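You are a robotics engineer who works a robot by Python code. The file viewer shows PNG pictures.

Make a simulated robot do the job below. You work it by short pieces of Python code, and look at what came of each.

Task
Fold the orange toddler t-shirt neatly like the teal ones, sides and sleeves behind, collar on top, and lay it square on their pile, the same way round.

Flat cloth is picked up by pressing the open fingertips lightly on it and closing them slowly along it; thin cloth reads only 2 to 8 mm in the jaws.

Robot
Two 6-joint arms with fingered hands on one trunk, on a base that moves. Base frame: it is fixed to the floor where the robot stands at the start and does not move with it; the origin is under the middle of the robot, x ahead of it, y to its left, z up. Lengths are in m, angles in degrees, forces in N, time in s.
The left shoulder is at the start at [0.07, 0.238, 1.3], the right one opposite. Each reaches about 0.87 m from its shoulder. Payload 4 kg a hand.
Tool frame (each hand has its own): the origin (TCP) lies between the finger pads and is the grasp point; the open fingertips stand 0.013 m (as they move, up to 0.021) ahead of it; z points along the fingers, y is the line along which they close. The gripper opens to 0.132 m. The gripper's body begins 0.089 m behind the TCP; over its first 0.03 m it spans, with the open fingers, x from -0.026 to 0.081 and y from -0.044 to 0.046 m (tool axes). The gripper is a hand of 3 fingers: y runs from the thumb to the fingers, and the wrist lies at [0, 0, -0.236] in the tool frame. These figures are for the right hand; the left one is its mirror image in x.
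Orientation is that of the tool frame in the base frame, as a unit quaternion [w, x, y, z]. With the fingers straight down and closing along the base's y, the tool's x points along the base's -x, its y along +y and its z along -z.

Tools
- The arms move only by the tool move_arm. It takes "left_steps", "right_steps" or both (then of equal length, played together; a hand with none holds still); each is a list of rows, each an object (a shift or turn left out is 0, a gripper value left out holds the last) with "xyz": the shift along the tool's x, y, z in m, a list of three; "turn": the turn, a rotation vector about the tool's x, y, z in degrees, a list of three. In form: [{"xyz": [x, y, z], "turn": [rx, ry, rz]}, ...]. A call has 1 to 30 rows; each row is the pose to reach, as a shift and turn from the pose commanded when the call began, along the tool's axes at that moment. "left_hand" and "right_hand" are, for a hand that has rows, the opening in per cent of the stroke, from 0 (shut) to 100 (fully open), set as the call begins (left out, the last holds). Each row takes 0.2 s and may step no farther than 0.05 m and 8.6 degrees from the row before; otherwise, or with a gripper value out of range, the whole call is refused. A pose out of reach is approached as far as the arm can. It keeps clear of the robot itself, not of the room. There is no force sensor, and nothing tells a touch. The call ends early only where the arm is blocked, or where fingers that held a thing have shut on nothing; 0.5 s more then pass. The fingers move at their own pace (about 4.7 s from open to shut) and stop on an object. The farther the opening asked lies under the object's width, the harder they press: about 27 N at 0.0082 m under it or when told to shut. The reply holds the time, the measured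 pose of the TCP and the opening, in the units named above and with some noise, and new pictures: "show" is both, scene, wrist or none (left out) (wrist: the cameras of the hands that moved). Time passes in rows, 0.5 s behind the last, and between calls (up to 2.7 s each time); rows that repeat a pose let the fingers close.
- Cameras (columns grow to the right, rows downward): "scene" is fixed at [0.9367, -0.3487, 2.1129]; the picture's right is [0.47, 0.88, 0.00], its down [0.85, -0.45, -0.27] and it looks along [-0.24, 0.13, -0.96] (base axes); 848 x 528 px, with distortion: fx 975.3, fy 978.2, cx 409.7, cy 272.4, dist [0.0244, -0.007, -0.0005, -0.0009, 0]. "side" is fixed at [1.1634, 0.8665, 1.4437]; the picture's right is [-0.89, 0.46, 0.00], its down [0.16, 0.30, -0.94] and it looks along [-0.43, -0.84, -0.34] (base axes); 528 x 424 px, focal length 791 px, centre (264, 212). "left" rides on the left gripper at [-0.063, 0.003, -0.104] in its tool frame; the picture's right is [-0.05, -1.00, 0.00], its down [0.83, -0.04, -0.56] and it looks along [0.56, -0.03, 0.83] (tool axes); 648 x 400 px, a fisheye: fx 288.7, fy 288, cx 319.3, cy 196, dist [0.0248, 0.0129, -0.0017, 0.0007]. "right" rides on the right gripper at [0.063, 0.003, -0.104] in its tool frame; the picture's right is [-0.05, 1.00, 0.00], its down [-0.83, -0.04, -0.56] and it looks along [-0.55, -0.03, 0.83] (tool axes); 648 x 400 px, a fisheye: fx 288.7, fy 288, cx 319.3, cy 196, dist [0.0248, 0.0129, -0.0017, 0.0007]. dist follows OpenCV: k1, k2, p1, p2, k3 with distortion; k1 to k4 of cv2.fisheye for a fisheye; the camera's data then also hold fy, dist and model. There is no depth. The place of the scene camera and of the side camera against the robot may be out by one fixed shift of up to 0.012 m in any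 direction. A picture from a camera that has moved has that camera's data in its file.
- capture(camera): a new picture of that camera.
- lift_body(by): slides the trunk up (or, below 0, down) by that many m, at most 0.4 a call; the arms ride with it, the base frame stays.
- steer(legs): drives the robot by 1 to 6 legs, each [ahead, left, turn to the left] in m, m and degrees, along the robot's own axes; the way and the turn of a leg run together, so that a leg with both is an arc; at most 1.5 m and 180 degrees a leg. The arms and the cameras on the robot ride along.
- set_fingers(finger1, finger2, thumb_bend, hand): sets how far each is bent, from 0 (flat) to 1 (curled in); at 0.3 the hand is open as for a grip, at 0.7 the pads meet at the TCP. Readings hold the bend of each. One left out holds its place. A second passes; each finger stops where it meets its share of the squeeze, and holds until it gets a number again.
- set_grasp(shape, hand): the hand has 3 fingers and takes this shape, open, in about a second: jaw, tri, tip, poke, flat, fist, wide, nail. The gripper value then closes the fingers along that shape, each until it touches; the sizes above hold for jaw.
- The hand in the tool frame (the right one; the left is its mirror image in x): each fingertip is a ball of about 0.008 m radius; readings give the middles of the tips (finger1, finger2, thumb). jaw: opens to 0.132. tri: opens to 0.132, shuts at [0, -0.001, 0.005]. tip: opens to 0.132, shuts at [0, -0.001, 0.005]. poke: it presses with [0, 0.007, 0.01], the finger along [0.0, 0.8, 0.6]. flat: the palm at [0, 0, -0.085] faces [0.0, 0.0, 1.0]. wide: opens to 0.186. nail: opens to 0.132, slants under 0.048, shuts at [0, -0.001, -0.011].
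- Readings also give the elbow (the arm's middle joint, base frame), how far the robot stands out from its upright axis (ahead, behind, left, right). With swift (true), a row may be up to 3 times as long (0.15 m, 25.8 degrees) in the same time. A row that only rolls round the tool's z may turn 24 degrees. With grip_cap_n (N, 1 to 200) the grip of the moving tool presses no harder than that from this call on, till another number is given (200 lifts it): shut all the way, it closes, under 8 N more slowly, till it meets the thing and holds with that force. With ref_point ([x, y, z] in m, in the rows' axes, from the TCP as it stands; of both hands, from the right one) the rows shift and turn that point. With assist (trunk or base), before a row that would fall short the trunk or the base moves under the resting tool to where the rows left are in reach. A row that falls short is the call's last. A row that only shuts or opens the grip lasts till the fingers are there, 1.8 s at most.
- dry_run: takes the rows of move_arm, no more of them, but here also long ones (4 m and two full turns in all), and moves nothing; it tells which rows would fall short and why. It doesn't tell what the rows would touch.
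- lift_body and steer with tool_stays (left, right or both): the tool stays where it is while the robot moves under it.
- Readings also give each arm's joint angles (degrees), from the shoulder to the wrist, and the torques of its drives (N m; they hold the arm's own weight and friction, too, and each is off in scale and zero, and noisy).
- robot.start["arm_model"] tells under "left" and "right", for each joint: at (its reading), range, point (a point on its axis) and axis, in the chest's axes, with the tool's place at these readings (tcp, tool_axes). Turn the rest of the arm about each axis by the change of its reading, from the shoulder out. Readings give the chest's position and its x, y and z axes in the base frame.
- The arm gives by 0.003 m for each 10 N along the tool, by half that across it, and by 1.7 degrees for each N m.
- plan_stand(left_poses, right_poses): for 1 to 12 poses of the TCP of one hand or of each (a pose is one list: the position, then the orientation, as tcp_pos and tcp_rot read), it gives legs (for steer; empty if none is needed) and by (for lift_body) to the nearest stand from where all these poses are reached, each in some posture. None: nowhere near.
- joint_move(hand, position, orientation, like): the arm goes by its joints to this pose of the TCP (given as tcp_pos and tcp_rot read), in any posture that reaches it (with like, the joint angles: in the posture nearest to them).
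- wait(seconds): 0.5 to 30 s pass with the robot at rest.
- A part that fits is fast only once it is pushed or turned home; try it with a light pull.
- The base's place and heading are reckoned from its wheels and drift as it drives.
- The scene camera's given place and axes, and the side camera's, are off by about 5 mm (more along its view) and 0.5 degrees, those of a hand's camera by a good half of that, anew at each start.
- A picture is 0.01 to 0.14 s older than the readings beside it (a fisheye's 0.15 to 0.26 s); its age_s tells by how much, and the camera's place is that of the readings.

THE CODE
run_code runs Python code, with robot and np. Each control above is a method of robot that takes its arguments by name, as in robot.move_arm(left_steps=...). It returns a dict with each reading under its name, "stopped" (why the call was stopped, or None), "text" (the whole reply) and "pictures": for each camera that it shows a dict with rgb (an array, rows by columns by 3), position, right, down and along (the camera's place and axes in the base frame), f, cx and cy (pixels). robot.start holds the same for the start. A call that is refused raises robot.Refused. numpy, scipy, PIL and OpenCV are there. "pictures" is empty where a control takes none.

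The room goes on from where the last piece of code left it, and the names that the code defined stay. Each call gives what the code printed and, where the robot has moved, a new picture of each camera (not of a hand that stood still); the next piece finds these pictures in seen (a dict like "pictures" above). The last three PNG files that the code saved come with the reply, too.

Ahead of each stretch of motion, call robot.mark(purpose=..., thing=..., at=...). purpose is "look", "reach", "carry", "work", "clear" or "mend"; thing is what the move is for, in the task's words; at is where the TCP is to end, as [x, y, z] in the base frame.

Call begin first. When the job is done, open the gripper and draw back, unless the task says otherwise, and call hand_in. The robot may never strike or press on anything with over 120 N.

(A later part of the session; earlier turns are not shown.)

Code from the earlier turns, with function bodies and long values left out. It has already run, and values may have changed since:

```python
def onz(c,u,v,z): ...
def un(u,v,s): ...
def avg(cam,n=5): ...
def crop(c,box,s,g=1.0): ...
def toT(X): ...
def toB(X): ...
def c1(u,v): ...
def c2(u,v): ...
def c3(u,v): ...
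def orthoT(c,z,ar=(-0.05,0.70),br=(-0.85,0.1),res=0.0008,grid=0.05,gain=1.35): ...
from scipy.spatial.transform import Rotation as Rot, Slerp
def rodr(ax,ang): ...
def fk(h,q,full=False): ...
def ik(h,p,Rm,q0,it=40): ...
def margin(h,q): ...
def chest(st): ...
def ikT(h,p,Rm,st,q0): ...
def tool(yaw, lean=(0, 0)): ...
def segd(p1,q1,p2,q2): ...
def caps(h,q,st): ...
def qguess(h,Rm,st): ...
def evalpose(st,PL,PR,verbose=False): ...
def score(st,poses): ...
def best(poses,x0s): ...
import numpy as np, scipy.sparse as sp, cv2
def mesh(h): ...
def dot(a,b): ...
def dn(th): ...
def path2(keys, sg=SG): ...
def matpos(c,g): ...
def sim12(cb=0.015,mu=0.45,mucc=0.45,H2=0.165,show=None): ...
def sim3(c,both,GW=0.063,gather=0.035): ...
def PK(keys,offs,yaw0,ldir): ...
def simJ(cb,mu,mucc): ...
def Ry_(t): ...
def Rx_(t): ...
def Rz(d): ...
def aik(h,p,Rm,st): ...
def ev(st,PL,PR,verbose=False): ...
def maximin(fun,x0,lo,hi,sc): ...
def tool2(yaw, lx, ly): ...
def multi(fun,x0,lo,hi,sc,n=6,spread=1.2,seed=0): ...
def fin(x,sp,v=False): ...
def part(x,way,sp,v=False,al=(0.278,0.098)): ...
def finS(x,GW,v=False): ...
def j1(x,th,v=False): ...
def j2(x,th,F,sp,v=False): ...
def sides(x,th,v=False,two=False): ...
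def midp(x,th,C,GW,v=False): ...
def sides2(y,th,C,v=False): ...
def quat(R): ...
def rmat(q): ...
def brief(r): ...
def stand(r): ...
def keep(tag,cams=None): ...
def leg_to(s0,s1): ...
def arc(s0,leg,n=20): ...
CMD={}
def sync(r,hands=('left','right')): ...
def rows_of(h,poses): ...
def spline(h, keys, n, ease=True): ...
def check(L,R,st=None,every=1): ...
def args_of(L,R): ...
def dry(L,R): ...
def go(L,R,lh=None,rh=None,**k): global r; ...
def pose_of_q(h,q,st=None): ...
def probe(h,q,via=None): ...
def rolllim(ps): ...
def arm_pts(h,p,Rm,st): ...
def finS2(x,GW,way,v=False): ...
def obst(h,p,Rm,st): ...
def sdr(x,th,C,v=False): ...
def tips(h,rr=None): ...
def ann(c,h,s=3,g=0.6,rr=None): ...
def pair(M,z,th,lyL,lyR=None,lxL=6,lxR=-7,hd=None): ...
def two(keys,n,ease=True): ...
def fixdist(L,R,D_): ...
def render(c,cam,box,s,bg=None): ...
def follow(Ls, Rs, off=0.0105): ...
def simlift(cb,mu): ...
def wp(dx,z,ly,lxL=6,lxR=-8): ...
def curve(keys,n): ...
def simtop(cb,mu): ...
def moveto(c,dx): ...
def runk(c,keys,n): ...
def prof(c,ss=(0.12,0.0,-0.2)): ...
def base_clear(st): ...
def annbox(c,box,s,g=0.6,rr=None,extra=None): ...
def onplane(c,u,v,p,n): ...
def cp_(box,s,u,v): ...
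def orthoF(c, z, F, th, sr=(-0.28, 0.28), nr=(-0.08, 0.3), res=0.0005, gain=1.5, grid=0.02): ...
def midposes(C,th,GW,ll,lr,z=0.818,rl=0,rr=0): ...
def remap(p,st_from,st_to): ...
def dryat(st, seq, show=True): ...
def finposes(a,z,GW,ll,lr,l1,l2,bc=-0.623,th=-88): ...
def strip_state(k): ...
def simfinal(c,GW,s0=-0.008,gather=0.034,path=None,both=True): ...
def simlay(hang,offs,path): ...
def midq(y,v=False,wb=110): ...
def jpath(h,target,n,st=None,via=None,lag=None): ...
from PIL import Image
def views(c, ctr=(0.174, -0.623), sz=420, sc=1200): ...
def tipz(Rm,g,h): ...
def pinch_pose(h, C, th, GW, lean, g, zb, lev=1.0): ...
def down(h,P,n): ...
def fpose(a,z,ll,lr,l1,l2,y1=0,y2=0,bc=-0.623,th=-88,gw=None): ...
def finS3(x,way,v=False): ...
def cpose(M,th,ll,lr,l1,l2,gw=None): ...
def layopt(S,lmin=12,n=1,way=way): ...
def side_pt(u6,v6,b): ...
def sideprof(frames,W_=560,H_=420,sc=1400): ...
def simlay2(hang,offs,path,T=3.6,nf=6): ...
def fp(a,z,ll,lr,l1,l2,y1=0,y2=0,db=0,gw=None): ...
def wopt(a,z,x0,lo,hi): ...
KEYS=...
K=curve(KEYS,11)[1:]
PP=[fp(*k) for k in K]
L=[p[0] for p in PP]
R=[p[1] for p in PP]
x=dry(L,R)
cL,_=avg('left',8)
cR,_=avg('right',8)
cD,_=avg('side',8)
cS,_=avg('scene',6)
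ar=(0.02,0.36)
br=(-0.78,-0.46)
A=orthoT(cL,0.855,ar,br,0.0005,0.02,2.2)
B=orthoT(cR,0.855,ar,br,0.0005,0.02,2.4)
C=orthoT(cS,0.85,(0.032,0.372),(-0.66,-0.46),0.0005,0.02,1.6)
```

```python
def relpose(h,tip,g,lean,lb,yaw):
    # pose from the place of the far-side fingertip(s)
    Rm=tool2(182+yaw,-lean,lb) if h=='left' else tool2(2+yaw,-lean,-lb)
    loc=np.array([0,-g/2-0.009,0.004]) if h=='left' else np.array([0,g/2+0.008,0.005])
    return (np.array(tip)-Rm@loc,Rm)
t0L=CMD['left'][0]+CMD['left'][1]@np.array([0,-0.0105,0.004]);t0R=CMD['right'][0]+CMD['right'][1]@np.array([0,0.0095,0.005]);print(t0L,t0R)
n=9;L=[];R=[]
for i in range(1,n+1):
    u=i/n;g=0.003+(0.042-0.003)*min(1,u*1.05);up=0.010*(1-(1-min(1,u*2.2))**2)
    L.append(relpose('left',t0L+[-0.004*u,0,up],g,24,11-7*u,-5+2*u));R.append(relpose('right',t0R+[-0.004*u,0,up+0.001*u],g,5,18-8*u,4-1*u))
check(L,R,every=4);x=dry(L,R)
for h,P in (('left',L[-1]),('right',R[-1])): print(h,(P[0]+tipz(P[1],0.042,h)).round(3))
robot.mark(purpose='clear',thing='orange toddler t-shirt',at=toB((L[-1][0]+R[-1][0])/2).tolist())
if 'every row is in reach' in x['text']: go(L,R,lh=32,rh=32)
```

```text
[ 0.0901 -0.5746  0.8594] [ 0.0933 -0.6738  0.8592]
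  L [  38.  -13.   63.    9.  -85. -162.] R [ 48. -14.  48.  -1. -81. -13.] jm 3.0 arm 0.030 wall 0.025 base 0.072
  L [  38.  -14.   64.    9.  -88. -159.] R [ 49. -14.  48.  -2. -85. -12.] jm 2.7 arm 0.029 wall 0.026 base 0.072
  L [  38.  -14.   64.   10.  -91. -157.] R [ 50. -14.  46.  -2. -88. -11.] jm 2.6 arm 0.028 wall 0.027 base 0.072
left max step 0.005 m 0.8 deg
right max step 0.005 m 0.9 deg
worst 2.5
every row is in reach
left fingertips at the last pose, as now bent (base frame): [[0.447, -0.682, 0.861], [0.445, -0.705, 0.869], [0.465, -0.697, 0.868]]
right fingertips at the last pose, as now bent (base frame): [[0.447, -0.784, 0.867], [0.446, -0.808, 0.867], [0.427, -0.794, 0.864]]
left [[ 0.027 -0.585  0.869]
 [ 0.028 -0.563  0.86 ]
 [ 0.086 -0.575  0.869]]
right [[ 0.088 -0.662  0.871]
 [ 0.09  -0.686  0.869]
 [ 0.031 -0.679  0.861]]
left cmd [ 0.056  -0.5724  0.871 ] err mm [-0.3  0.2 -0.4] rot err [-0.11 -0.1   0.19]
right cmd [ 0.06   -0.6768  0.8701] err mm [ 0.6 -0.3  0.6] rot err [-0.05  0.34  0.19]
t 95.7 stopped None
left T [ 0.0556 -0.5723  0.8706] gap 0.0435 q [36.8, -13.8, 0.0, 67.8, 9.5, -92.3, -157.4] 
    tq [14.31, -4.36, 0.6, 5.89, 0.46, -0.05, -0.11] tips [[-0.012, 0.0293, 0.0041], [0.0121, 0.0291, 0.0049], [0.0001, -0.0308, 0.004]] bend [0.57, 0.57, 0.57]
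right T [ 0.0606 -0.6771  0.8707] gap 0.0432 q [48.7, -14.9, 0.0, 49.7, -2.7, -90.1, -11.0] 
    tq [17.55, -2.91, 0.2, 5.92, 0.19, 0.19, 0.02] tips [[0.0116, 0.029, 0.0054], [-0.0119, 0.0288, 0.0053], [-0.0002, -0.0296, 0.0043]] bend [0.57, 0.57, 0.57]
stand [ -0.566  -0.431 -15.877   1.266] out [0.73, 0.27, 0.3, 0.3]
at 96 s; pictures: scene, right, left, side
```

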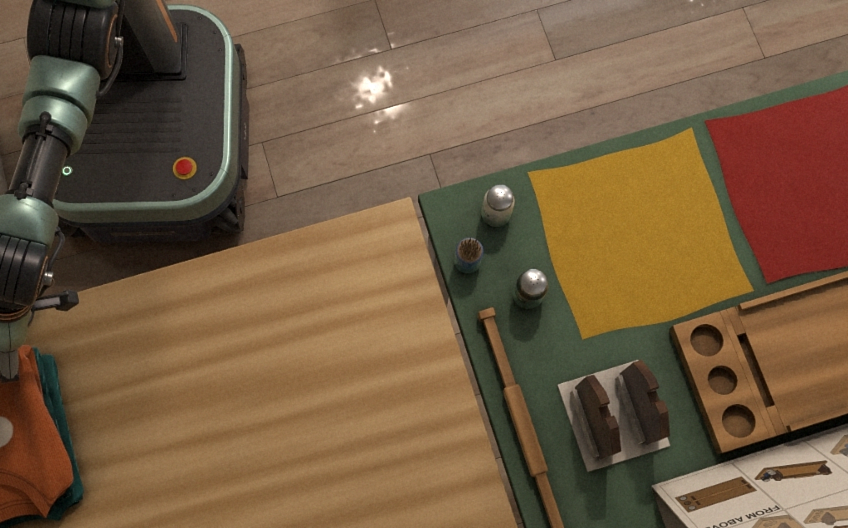

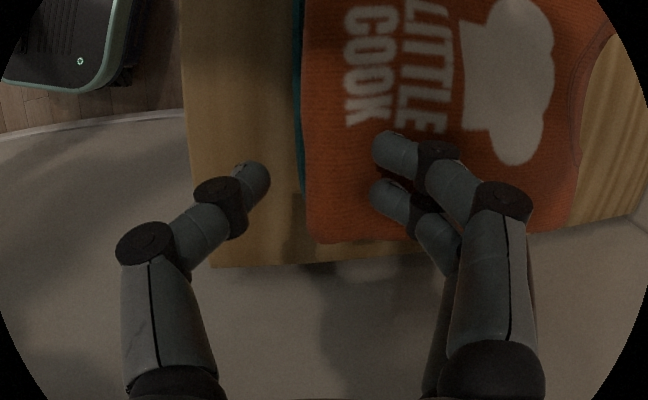

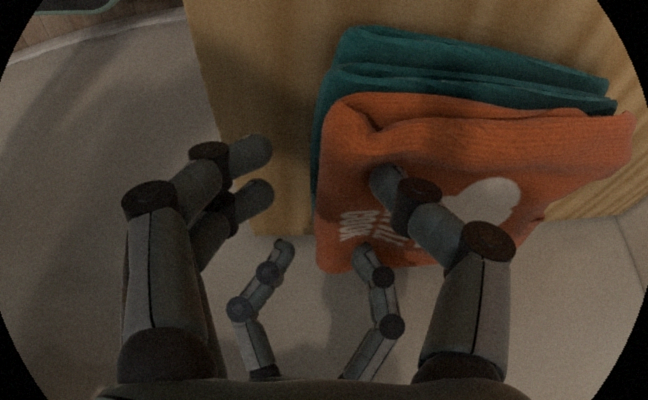

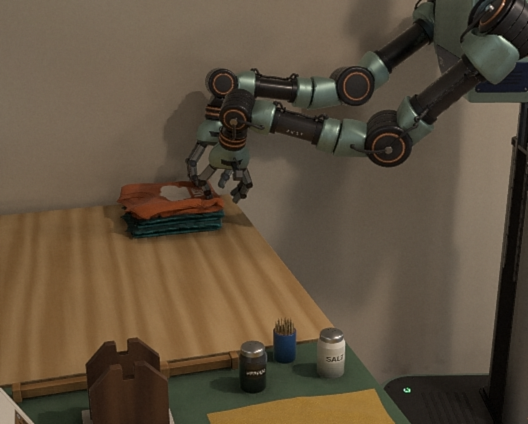

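```python
keep('released2')
EL=(np.array([0.035,-0.49,1.02]),tool2(182,-14,10));ER=(np.array([0.075,-0.655,1.02]),tool2(2,-8,-14))
def upkeys(h,E):
    p0,R0=CMD[h];rv=Rot.from_matrix(R0.T@E[1]).as_rotvec()
    return [(0.33,p0+(E[0]-p0)*np.array([0.1,0.08,0.33]),R0@Rot.from_rotvec(rv*0.12).as_matrix()),(1,*E)]
L=spline('left',upkeys('left',EL),10);R=spline('right',upkeys('right',ER),10)
check(L,R,every=1);x=dry(L,R)
```

```text
L [  39.  -14.   66.   10.  -92. -157.] R [ 50. -14.  47.  -2. -90. -11.] jm 2.5 arm 0.028 wall 0.027 base 0.072
  L [  39.  -14.   67.    9.  -94. -156.] R [ 51. -15.  49.  -2. -92. -11.] jm 2.2 arm 0.028 wall 0.027 base 0.072
  L [  39.  -14.   70.    8.  -97. -156.] R [ 51. -15.  51.  -2. -94. -11.] jm 1.8 arm 0.029 wall 0.028 base 0.072
  L [  40.  -15.   73.    7. -100. -155.] R [ 52. -15.  53.  -2. -96. -10.] jm 1.4 arm 0.031 wall 0.028 base 0.072
  L [  40.  -15.   76.    6. -103. -155.] R [ 53. -15.  55.  -2. -99. -10.] jm 0.9 arm 0.035 wall 0.029 base 0.072
  L [  40.  -15.   81.    4. -107. -155.] R [  54.  -16.   56.   -2. -100.   -9.] jm 0.6 arm 0.042 wall 0.031 base 0.072
  L [  40.  -16.   85.    2. -111. -155.] R [  55.  -16.   57.   -1. -102.   -8.] jm 0.4 arm 0.051 wall 0.033 base 0.072
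  L [  40.  -16.   89.   -1. -115. -156.] R [  56.  -16.   58.   -1. -103.   -7.] jm 0.1 arm 0.061 wall 0.035 base 0.072
  L [  40.  -16.   92.   -3. -118. -157.] R [  57.  -17.   58.   -0. -104.   -6.] jm -2.7 arm 0.069 wall 0.037 base 0.072
  L [  40.  -15.   94.   -4. -120. -157.] R [  58.  -17.   58.    0. -104.   -5.] jm -4.5 arm 0.075 wall 0.038 base 0.072
left max step 0.024 m 2.2 deg
right max step 0.020 m 1.0 deg
worst -4.5
left hand would fall short: row 8, 9, 10 (row 8: joint 5 at its end (1 is at the shoulder); short by 0.004 m and 0.0 degrees; no clear posture reaches the last pose from here; it does with the base -0.1 m ahead and 0.0 to the left; it does with the tool turned by [-15.0, 2.0, -3.0] degrees about the base axes; with assist the robot looks for a place from which the rows are in reach)
left fingertips at the last pose, as now bent (base frame): [[0.425, -0.593, 1.008], [0.42, -0.616, 1.013], [0.481, -0.614, 1.022]]
right fingertips at the last pose, as now bent (base frame): [[0.488, -0.77, 1.024], [0.485, -0.793, 1.021], [0.43, -0.772, 1.009]]
at 96 s; pictures: scene, side
```

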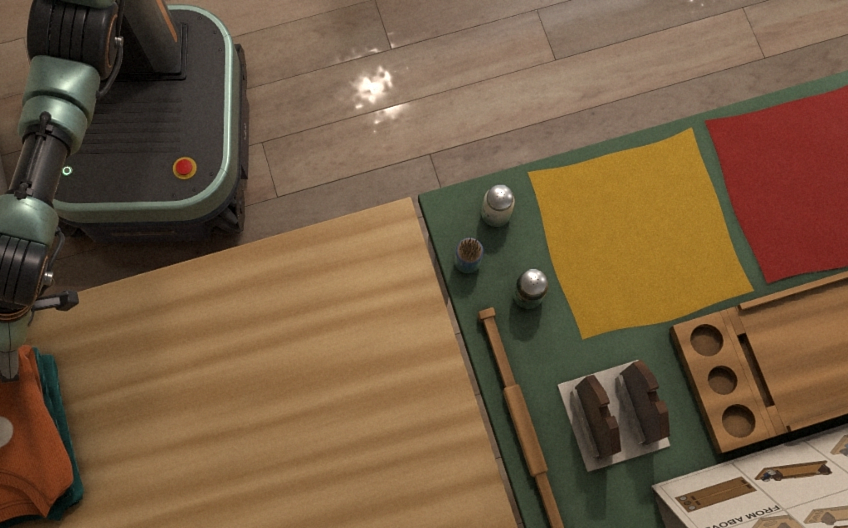

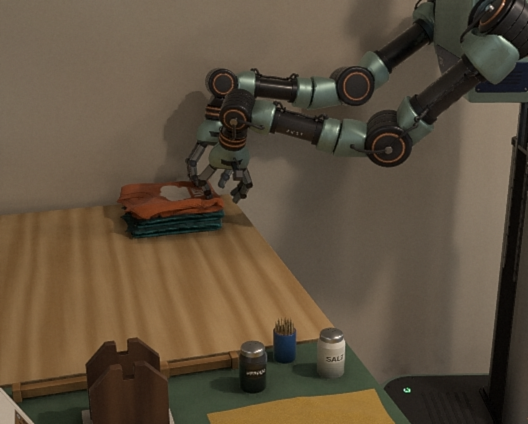

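```python
EL=(np.array([0.05,-0.455,1.01]),tool2(182,-16,24));ER=(np.array([0.08,-0.655,1.02]),tool2(2,-9,-14))
def upkeys(h,E):
    p0,R0=CMD[h];rv=Rot.from_matrix(R0.T@E[1]).as_rotvec()
    return [(0.33,p0+(E[0]-p0)*np.array([0.2,0.14,0.35]),R0@Rot.from_rotvec(rv*0.14).as_matrix()),(1,*E)]
L=spline('left',upkeys('left',EL),11);R=spline('right',upkeys('right',ER),11)
check(L,R,every=2);x=dry(L,R)
robot.mark(purpose='clear',thing='orange toddler t-shirt',at=toB((EL[0]+ER[0])/2).tolist())
if 'every row is in reach' in x['text']: go(L,R,lh=100,rh=100)
```

```text
L [  38.  -14.   66.   10.  -92. -157.] R [ 51. -14.  47.  -2. -89. -11.] jm 2.4 arm 0.028 wall 0.027 base 0.072
  L [  38.  -14.   71.    8.  -96. -157.] R [ 52. -15.  50.  -2. -93. -10.] jm 1.7 arm 0.033 wall 0.028 base 0.072
  L [  37.  -14.   80.    6. -101. -157.] R [ 53. -15.  53.  -2. -97. -10.] jm 0.7 arm 0.045 wall 0.029 base 0.072
  L [  34.  -14.   90.    2. -105. -159.] R [  56.  -16.   55.   -0. -100.   -8.] jm -0.4 arm 0.069 wall 0.031 base 0.072
  L [  32.  -14.  100.   -3. -108. -162.] R [  58.  -16.   56.    1. -102.   -6.] jm -0.6 arm 0.098 wall 0.033 base 0.072
  L [  30.  -13.  106.   -5. -109. -165.] R [  59.  -16.   56.    2. -103.   -5.] jm -0.2 arm 0.119 wall 0.034 base 0.072
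left max step 0.023 m 3.4 deg
right max step 0.018 m 0.9 deg
worst -0.6
left hand would fall short: row 7, 8, 9, 10, 11 (row 7: the arm would meet the robot's body; short by 0.006 m and 1.0 degrees; another posture of the arm reaches the last pose; with assist the robot looks for a place from which the rows are in reach)
left fingertips at the last pose, as now bent (base frame): [[0.45, -0.563, 0.991], [0.444, -0.585, 0.997], [0.501, -0.582, 1.019]]
right fingertips at the last pose, as now bent (base frame): [[0.493, -0.771, 1.024], [0.49, -0.794, 1.021], [0.434, -0.773, 1.009]]
at 96 s; pictures: scene, side
```

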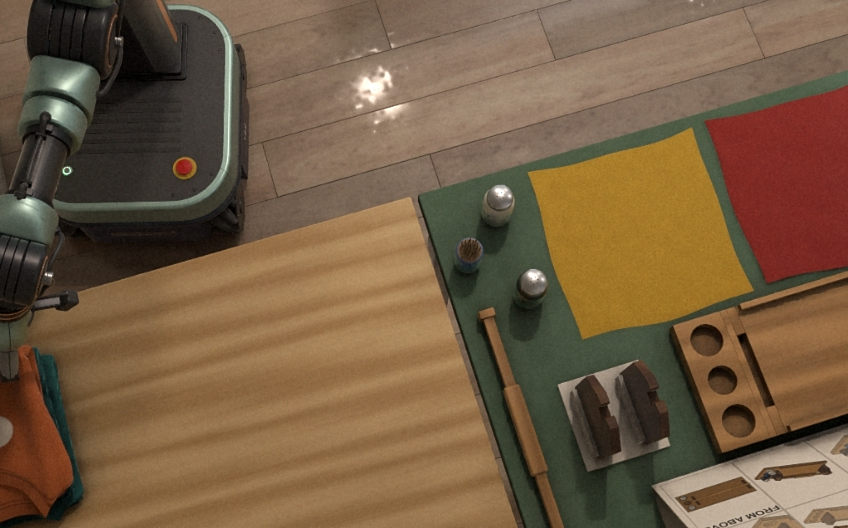

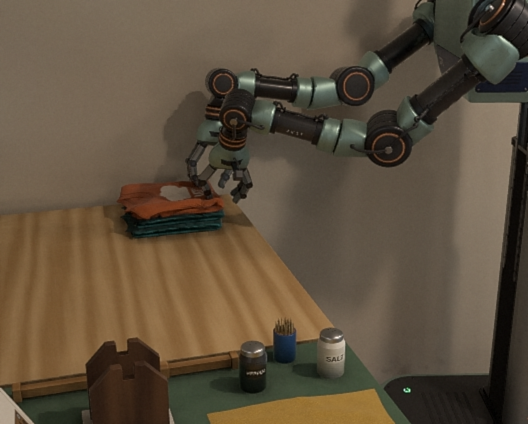

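```python
EL=(np.array([0.06,-0.45,1.01]),tool2(182,-24,20));ER=(np.array([0.08,-0.655,1.02]),tool2(2,-9,-14))
L=spline('left',upkeys('left',EL),11);R=spline('right',upkeys('right',ER),11)
check(L,R,every=2);x=dry(L,R)
robot.mark(purpose='clear',thing='orange toddler t-shirt',at=toB((EL[0]+ER[0])/2).tolist())
if 'every row is in reach' in x['text']: go(L,R,lh=100,rh=100)
```

```text
L [  39.  -14.   66.   10.  -92. -157.] R [ 51. -14.  47.  -2. -89. -11.] jm 2.6 arm 0.029 wall 0.027 base 0.072
  L [  38.  -14.   71.    9.  -96. -157.] R [ 52. -15.  50.  -2. -93. -10.] jm 2.5 arm 0.035 wall 0.028 base 0.072
  L [  37.  -13.   79.    9. -101. -157.] R [ 53. -15.  53.  -2. -97. -10.] jm 3.2 arm 0.050 wall 0.029 base 0.072
  L [  35.  -11.   89.   10. -105. -157.] R [  56.  -16.   55.   -0. -100.   -8.] jm 5.1 arm 0.078 wall 0.031 base 0.072
  L [  33.   -7.   98.   12. -108. -158.] R [  58.  -16.   56.    1. -102.   -6.] jm 5.1 arm 0.112 wall 0.033 base 0.072
  L [  32.   -3.  103.   14. -108. -158.] R [  59.  -16.   56.    2. -103.   -5.] jm 5.1 arm 0.136 wall 0.034 base 0.072
left max step 0.024 m 2.5 deg
right max step 0.018 m 0.9 deg
worst 2.5
every row is in reach
left fingertips at the last pose, as now bent (base frame): [[0.46, -0.561, 0.991], [0.453, -0.582, 1.001], [0.512, -0.58, 1.017]]
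right fingertips at the last pose, as now bent (base frame): [[0.493, -0.771, 1.024], [0.49, -0.794, 1.021], [0.434, -0.773, 1.009]]
left cmd [ 0.06 -0.45  1.01] err mm [-0.9 -0.1 -0.3] rot err [-0.28 -0.03  0.08]
right cmd [ 0.08  -0.655  1.02 ] err mm [-0.7  0.4  0.7] rot err [-0.15  0.18  0.01]
t 98.5 stopped None
left T [ 0.0591 -0.4501  1.0097] gap 0.1305 q [31.1, -2.8, 0.0, 105.2, 15.0, -109.5, -157.1] 
    tq [12.69, -1.79, 0.29, 5.0, 0.19, 0.17, -0.15] tips [[-0.0113, 0.0738, 0.0051], [0.0123, 0.0739, 0.0047], [-0.0002, -0.075, 0.0041]] bend [0.3, 0.3, 0.31]
right T [ 0.0793 -0.6546  1.0207] gap 0.1305 q [57.8, -17.1, 0.0, 59.4, 1.3, -104.8, -5.2] 
    tq [18.26, -2.52, 0.2, 5.48, 0.28, 0.33, 0.0] tips [[0.0117, 0.0738, 0.004], [-0.0126, 0.0733, 0.0051], [0.0, -0.0754, 0.0033]] bend [0.3, 0.3, 0.31]
stand [ -0.566  -0.431 -15.877   1.266] out [0.76, 0.27, 0.3, 0.31]
at 99 s; pictures: scene, right, left, side
```

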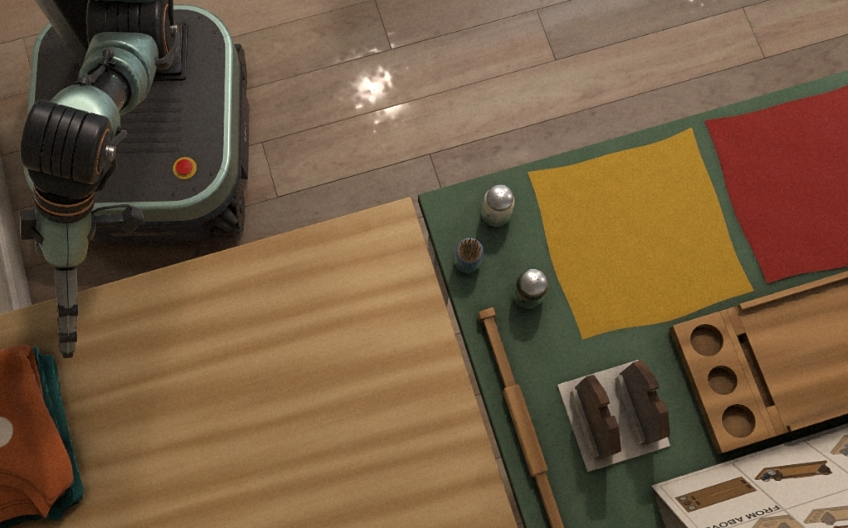

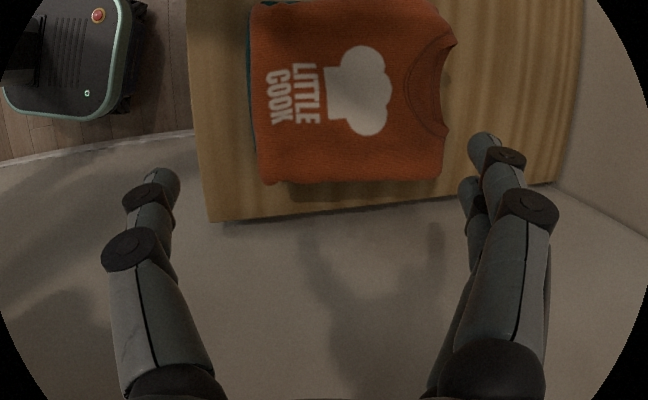

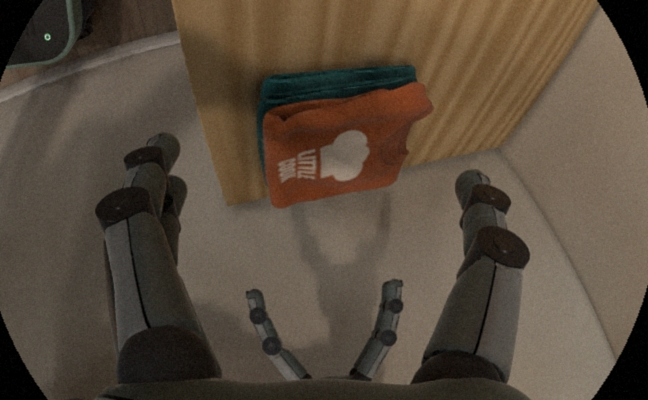

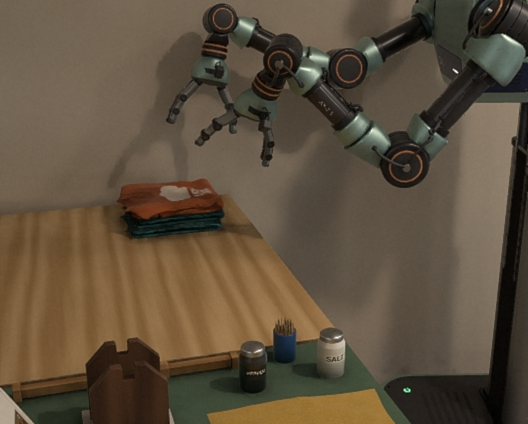

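```python
keep('final')
cL,_=avg('left',8);cR,_=avg('right',8);cD,_=avg('side',8);cS,_=avg('scene',6)
ar=(0.02,0.32);br=(-0.77,-0.48)
teal=[(0.058,-0.540),(0.054,-0.625),(0.060,-0.711),(0.252,-0.707),(0.272,-0.665),(0.261,-0.618),(0.271,-0.569),(0.255,-0.532)]
def withteal(im,res=0.0004):
    P=np.array([[(br[1]-b)/res,(ar[1]-a)/res] for a,b in teal]).round().astype(np.int32);im=im.copy();cv2.polylines(im,[P],True,(0,255,255),1);return im
A=withteal(orthoT(cL,0.862,ar,br,0.0004,0.02,2.2));B=withteal(orthoT(cR,0.862,ar,br,0.0004,0.02,2.2))
Image.fromarray(np.hstack([A,B])).save('n14_pile.png')
Image.fromarray(np.vstack([crop(cD,(100,165,255,255),8,0.65),crop(cL,(225,50,473,215),5,0.55)])).save('n14_side.png')
Image.fromarray(np.hstack([crop(cS,(0,330,130,528),5,0.6),crop(cR,(235,0,475,198),5,0.55)])).save('n14_scene.png')
```

```text
at 99 s; pictures: n14_pile.png, n14_side.png, n14_scene.png
```

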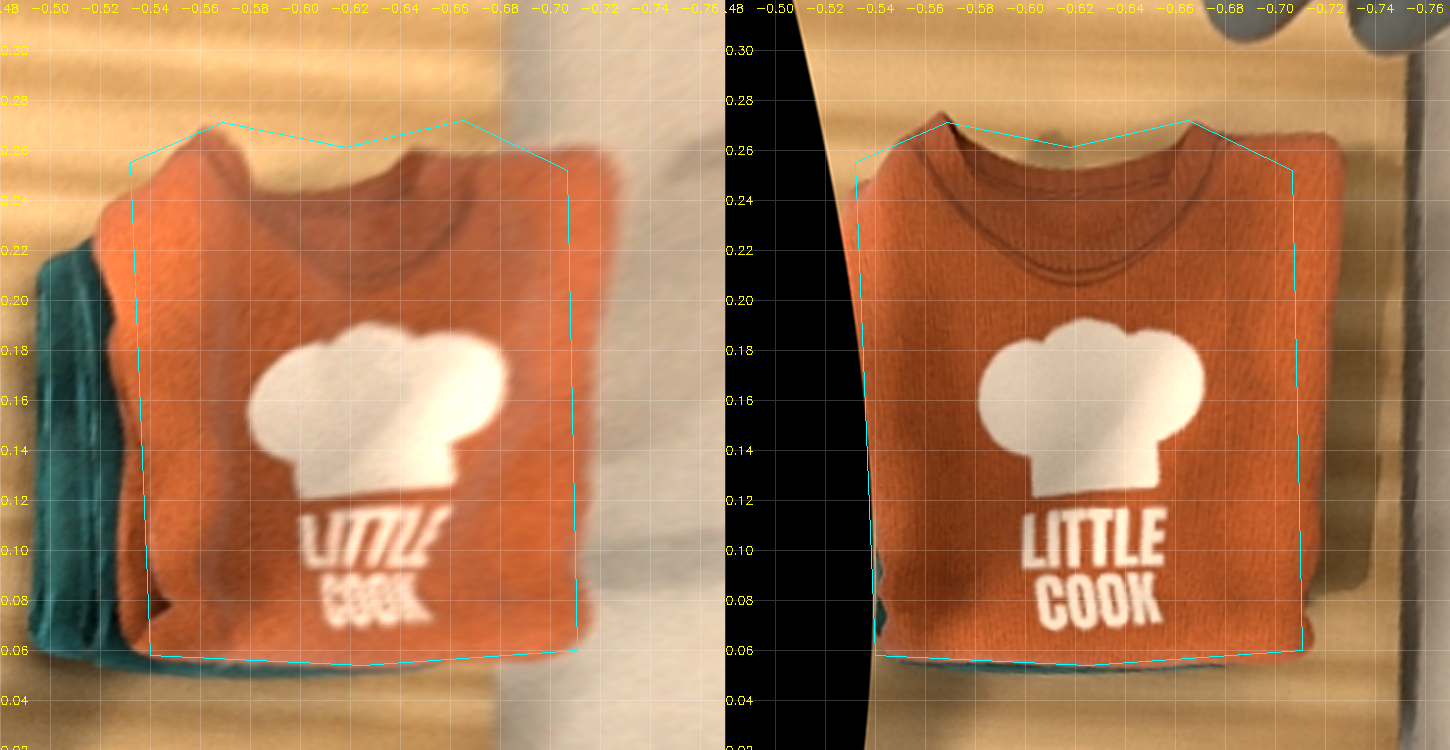

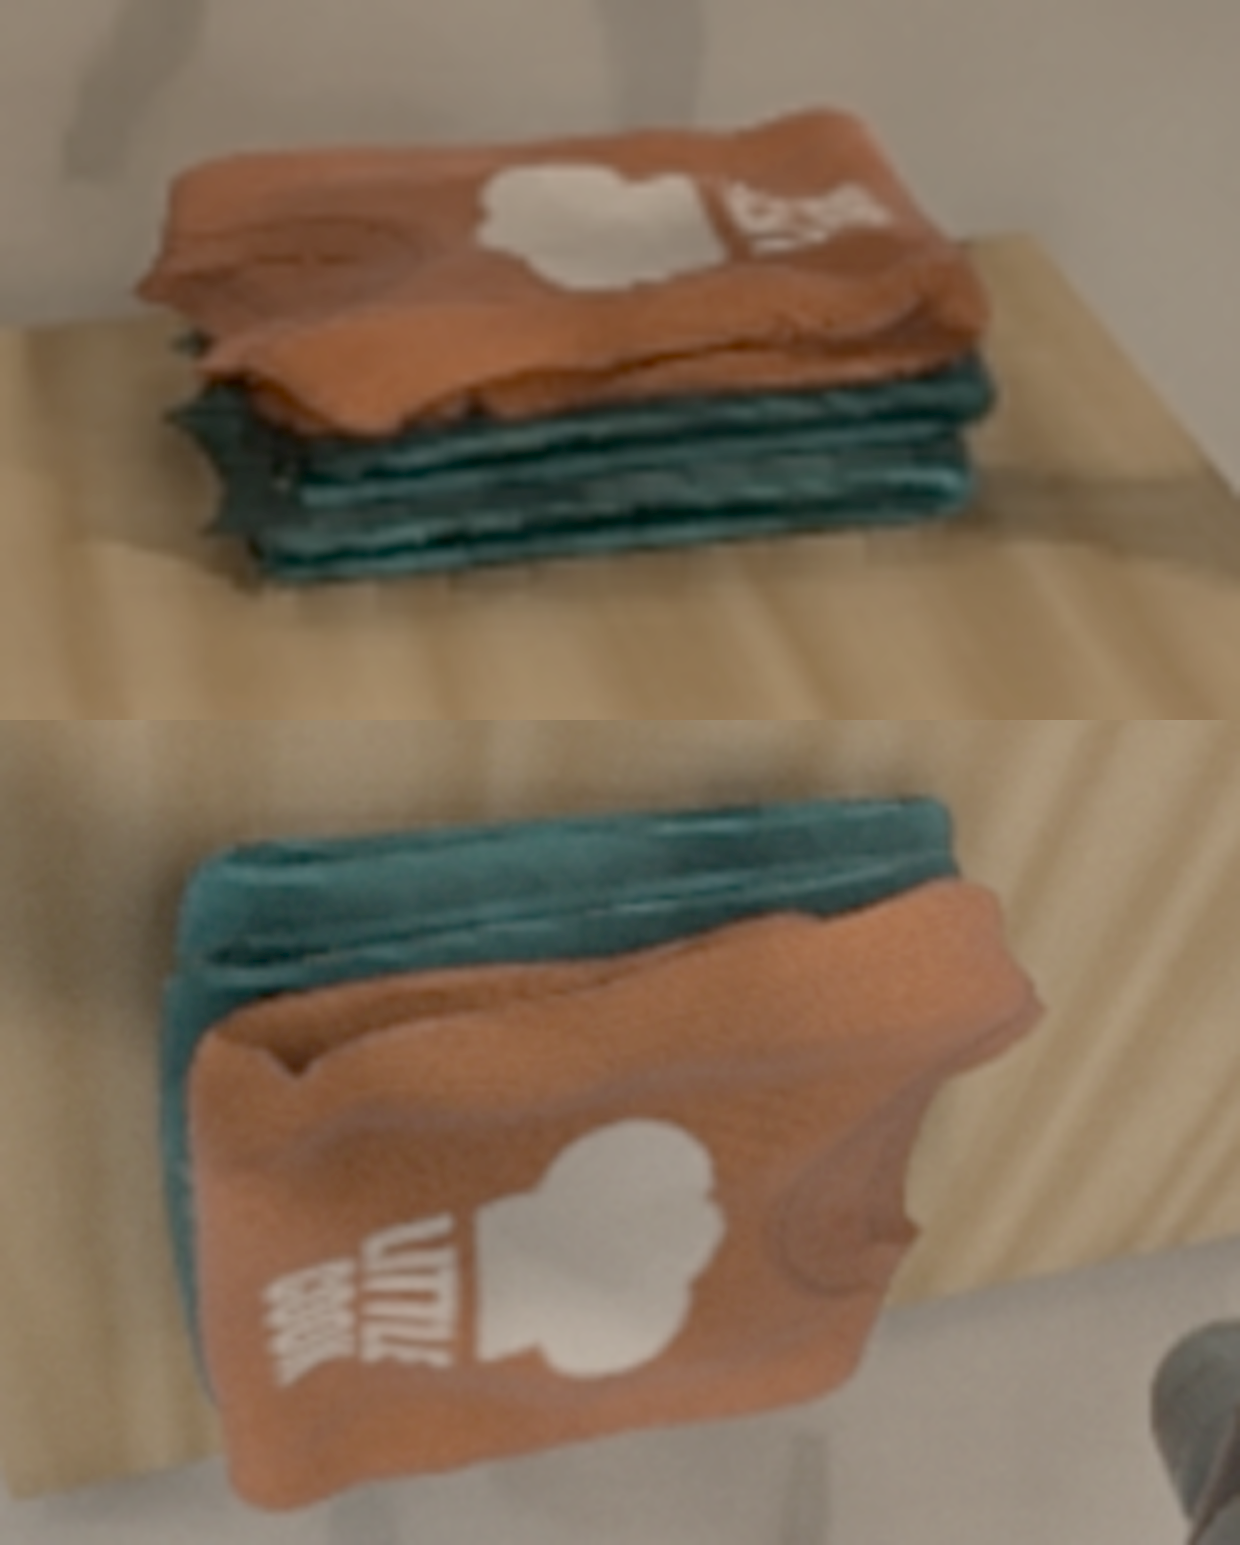

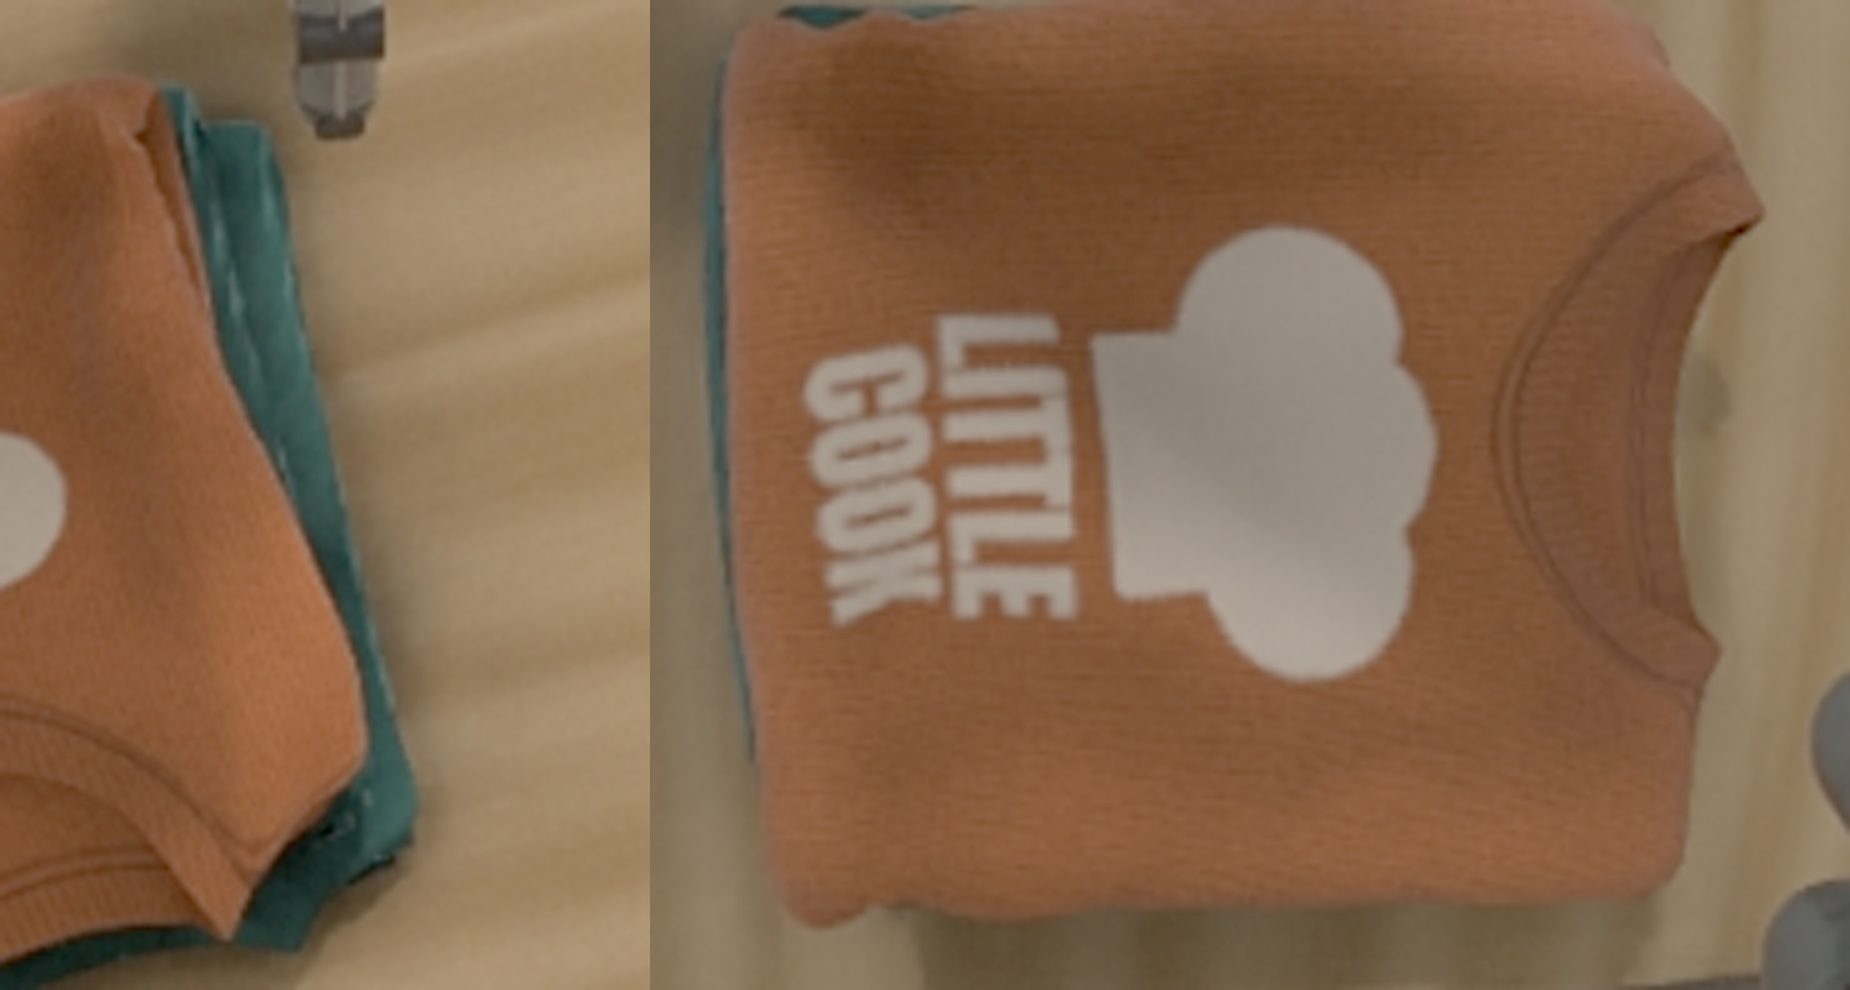

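```python
s0p=robot.start['pictures'];print(list(s0p))
a=s0p['scene']['rgb'];b=cS['rgb']
d=np.clip(np.abs(cv2.GaussianBlur(a,(0,0),1.2).astype(int)-cv2.GaussianBlur(b,(0,0),1.2).astype(int))*4,0,255).astype(np.uint8)
Image.fromarray(np.vstack([np.hstack([a,b]),np.hstack([d,np.zeros_like(d)])])).save('n15_cmp.png')
cD2,_=avg('side',8);cR2,_=avg('right',8)
Image.fromarray(np.vstack([crop(s0p['side'],(100,165,255,255),7,0.65),crop(cD2,(100,165,255,255),7,0.65)])).save('n15_side.png')
print(np.abs(cR2['rgb'].astype(int)-cR['rgb'].astype(int))[0:200,235:475].mean())
```

```text
['scene', 'right', 'left', 'side']
2.0567291666666665
at 99 s; pictures: n15_cmp.png, n15_side.png
```

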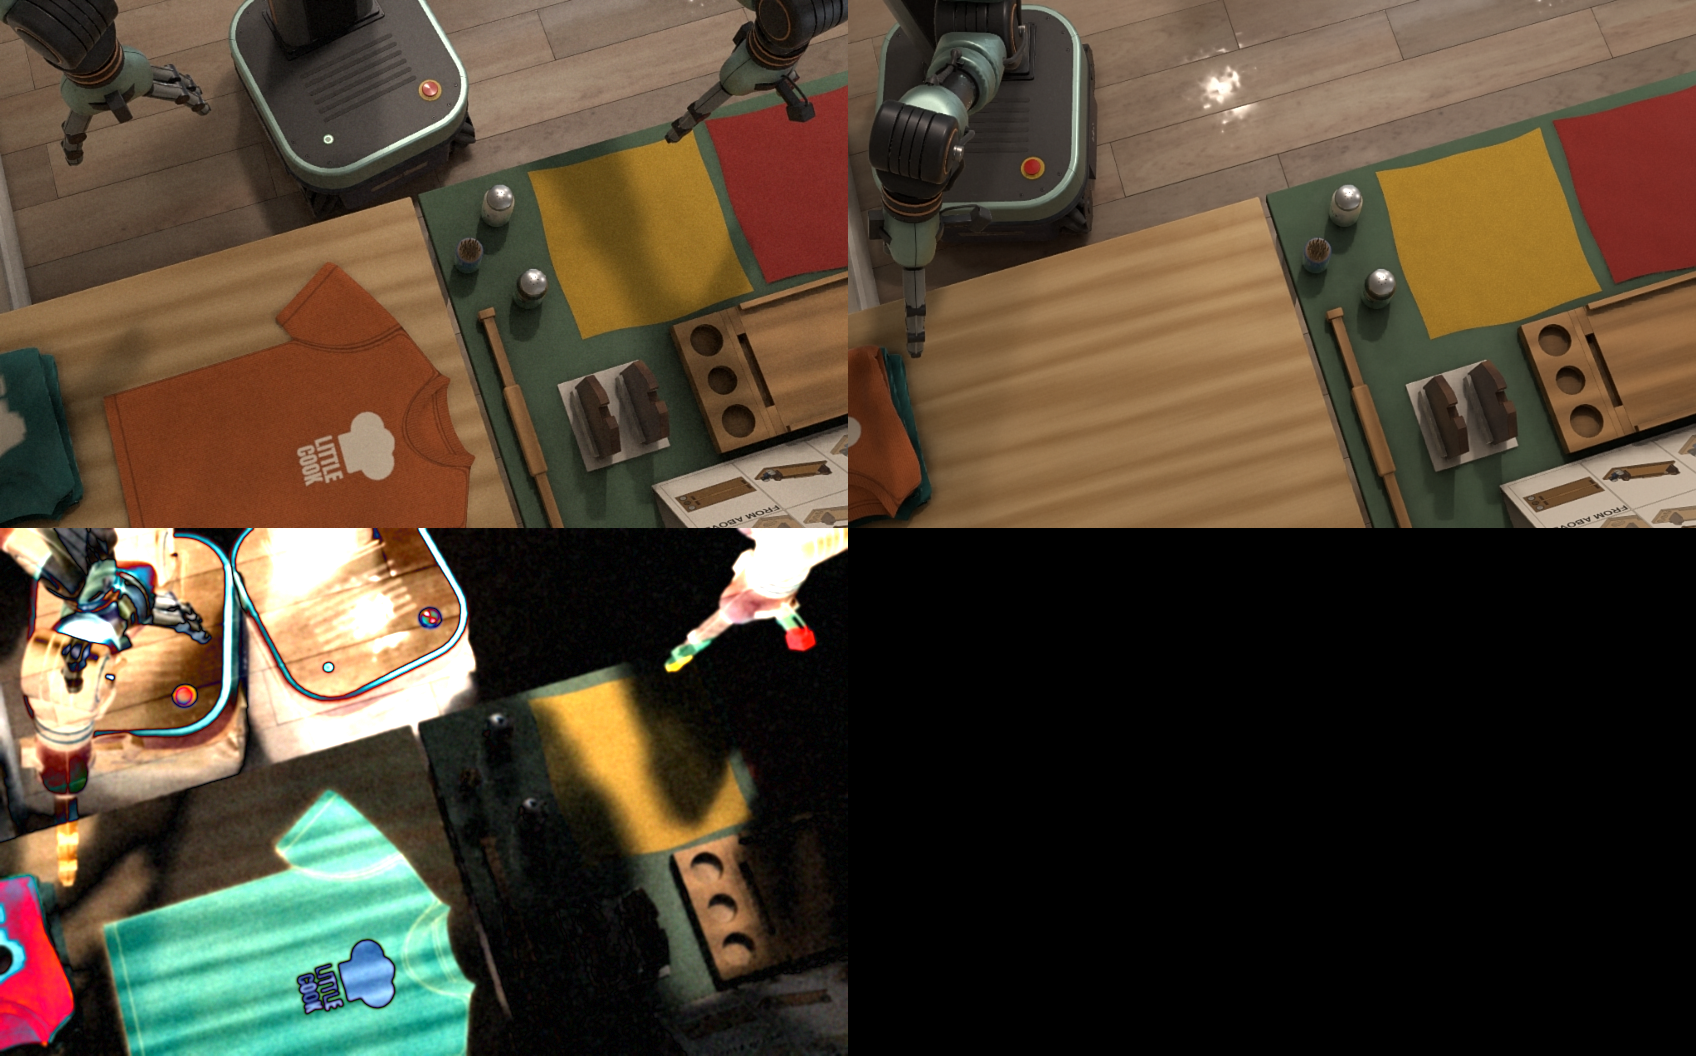

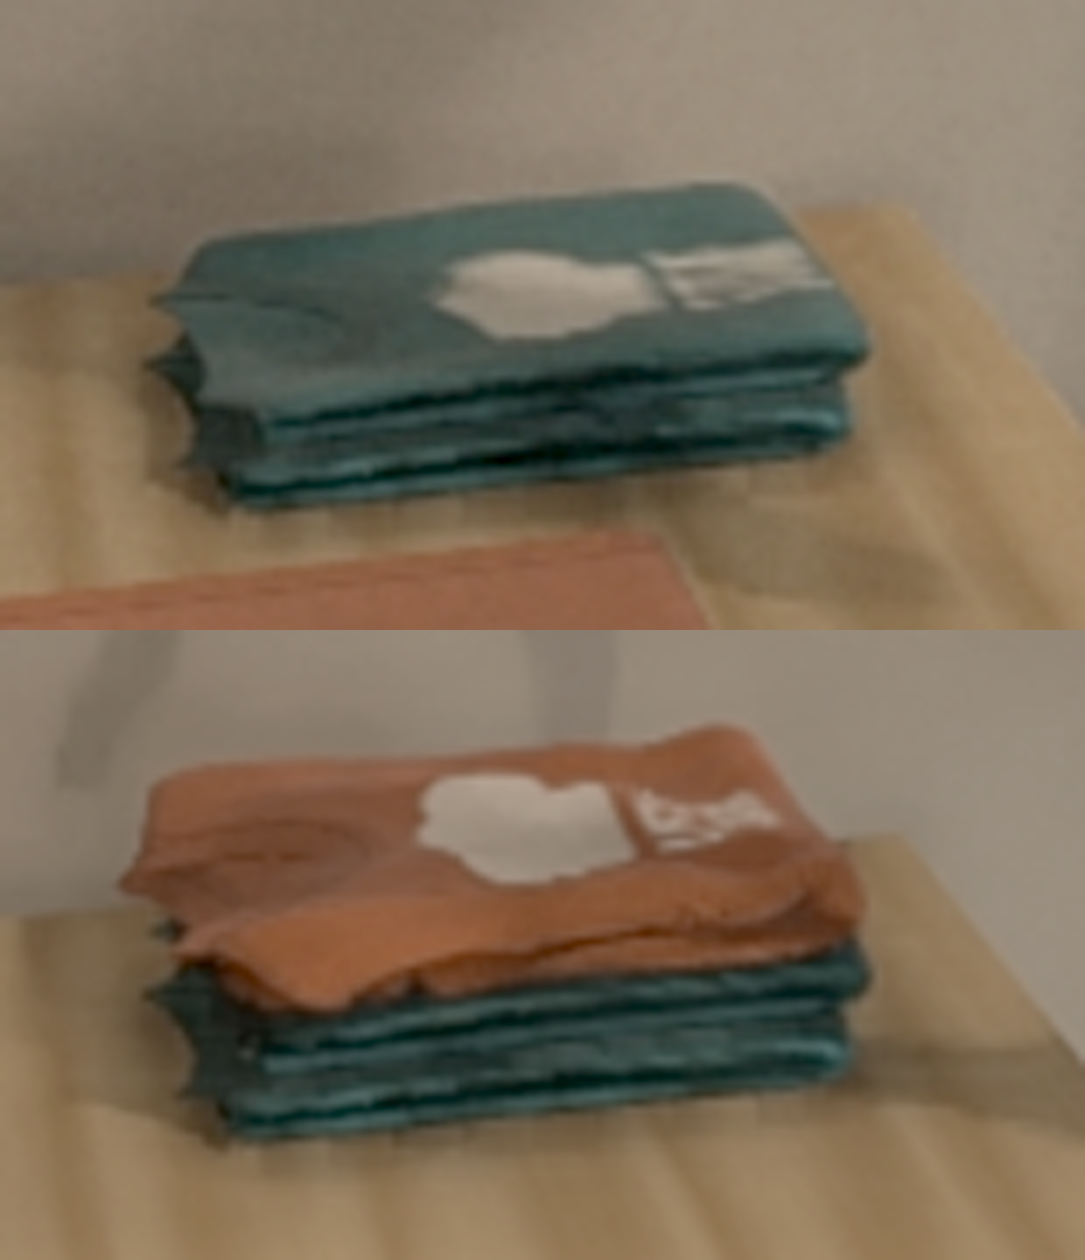

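Request:
hand_in()

```text
Handed in.
```

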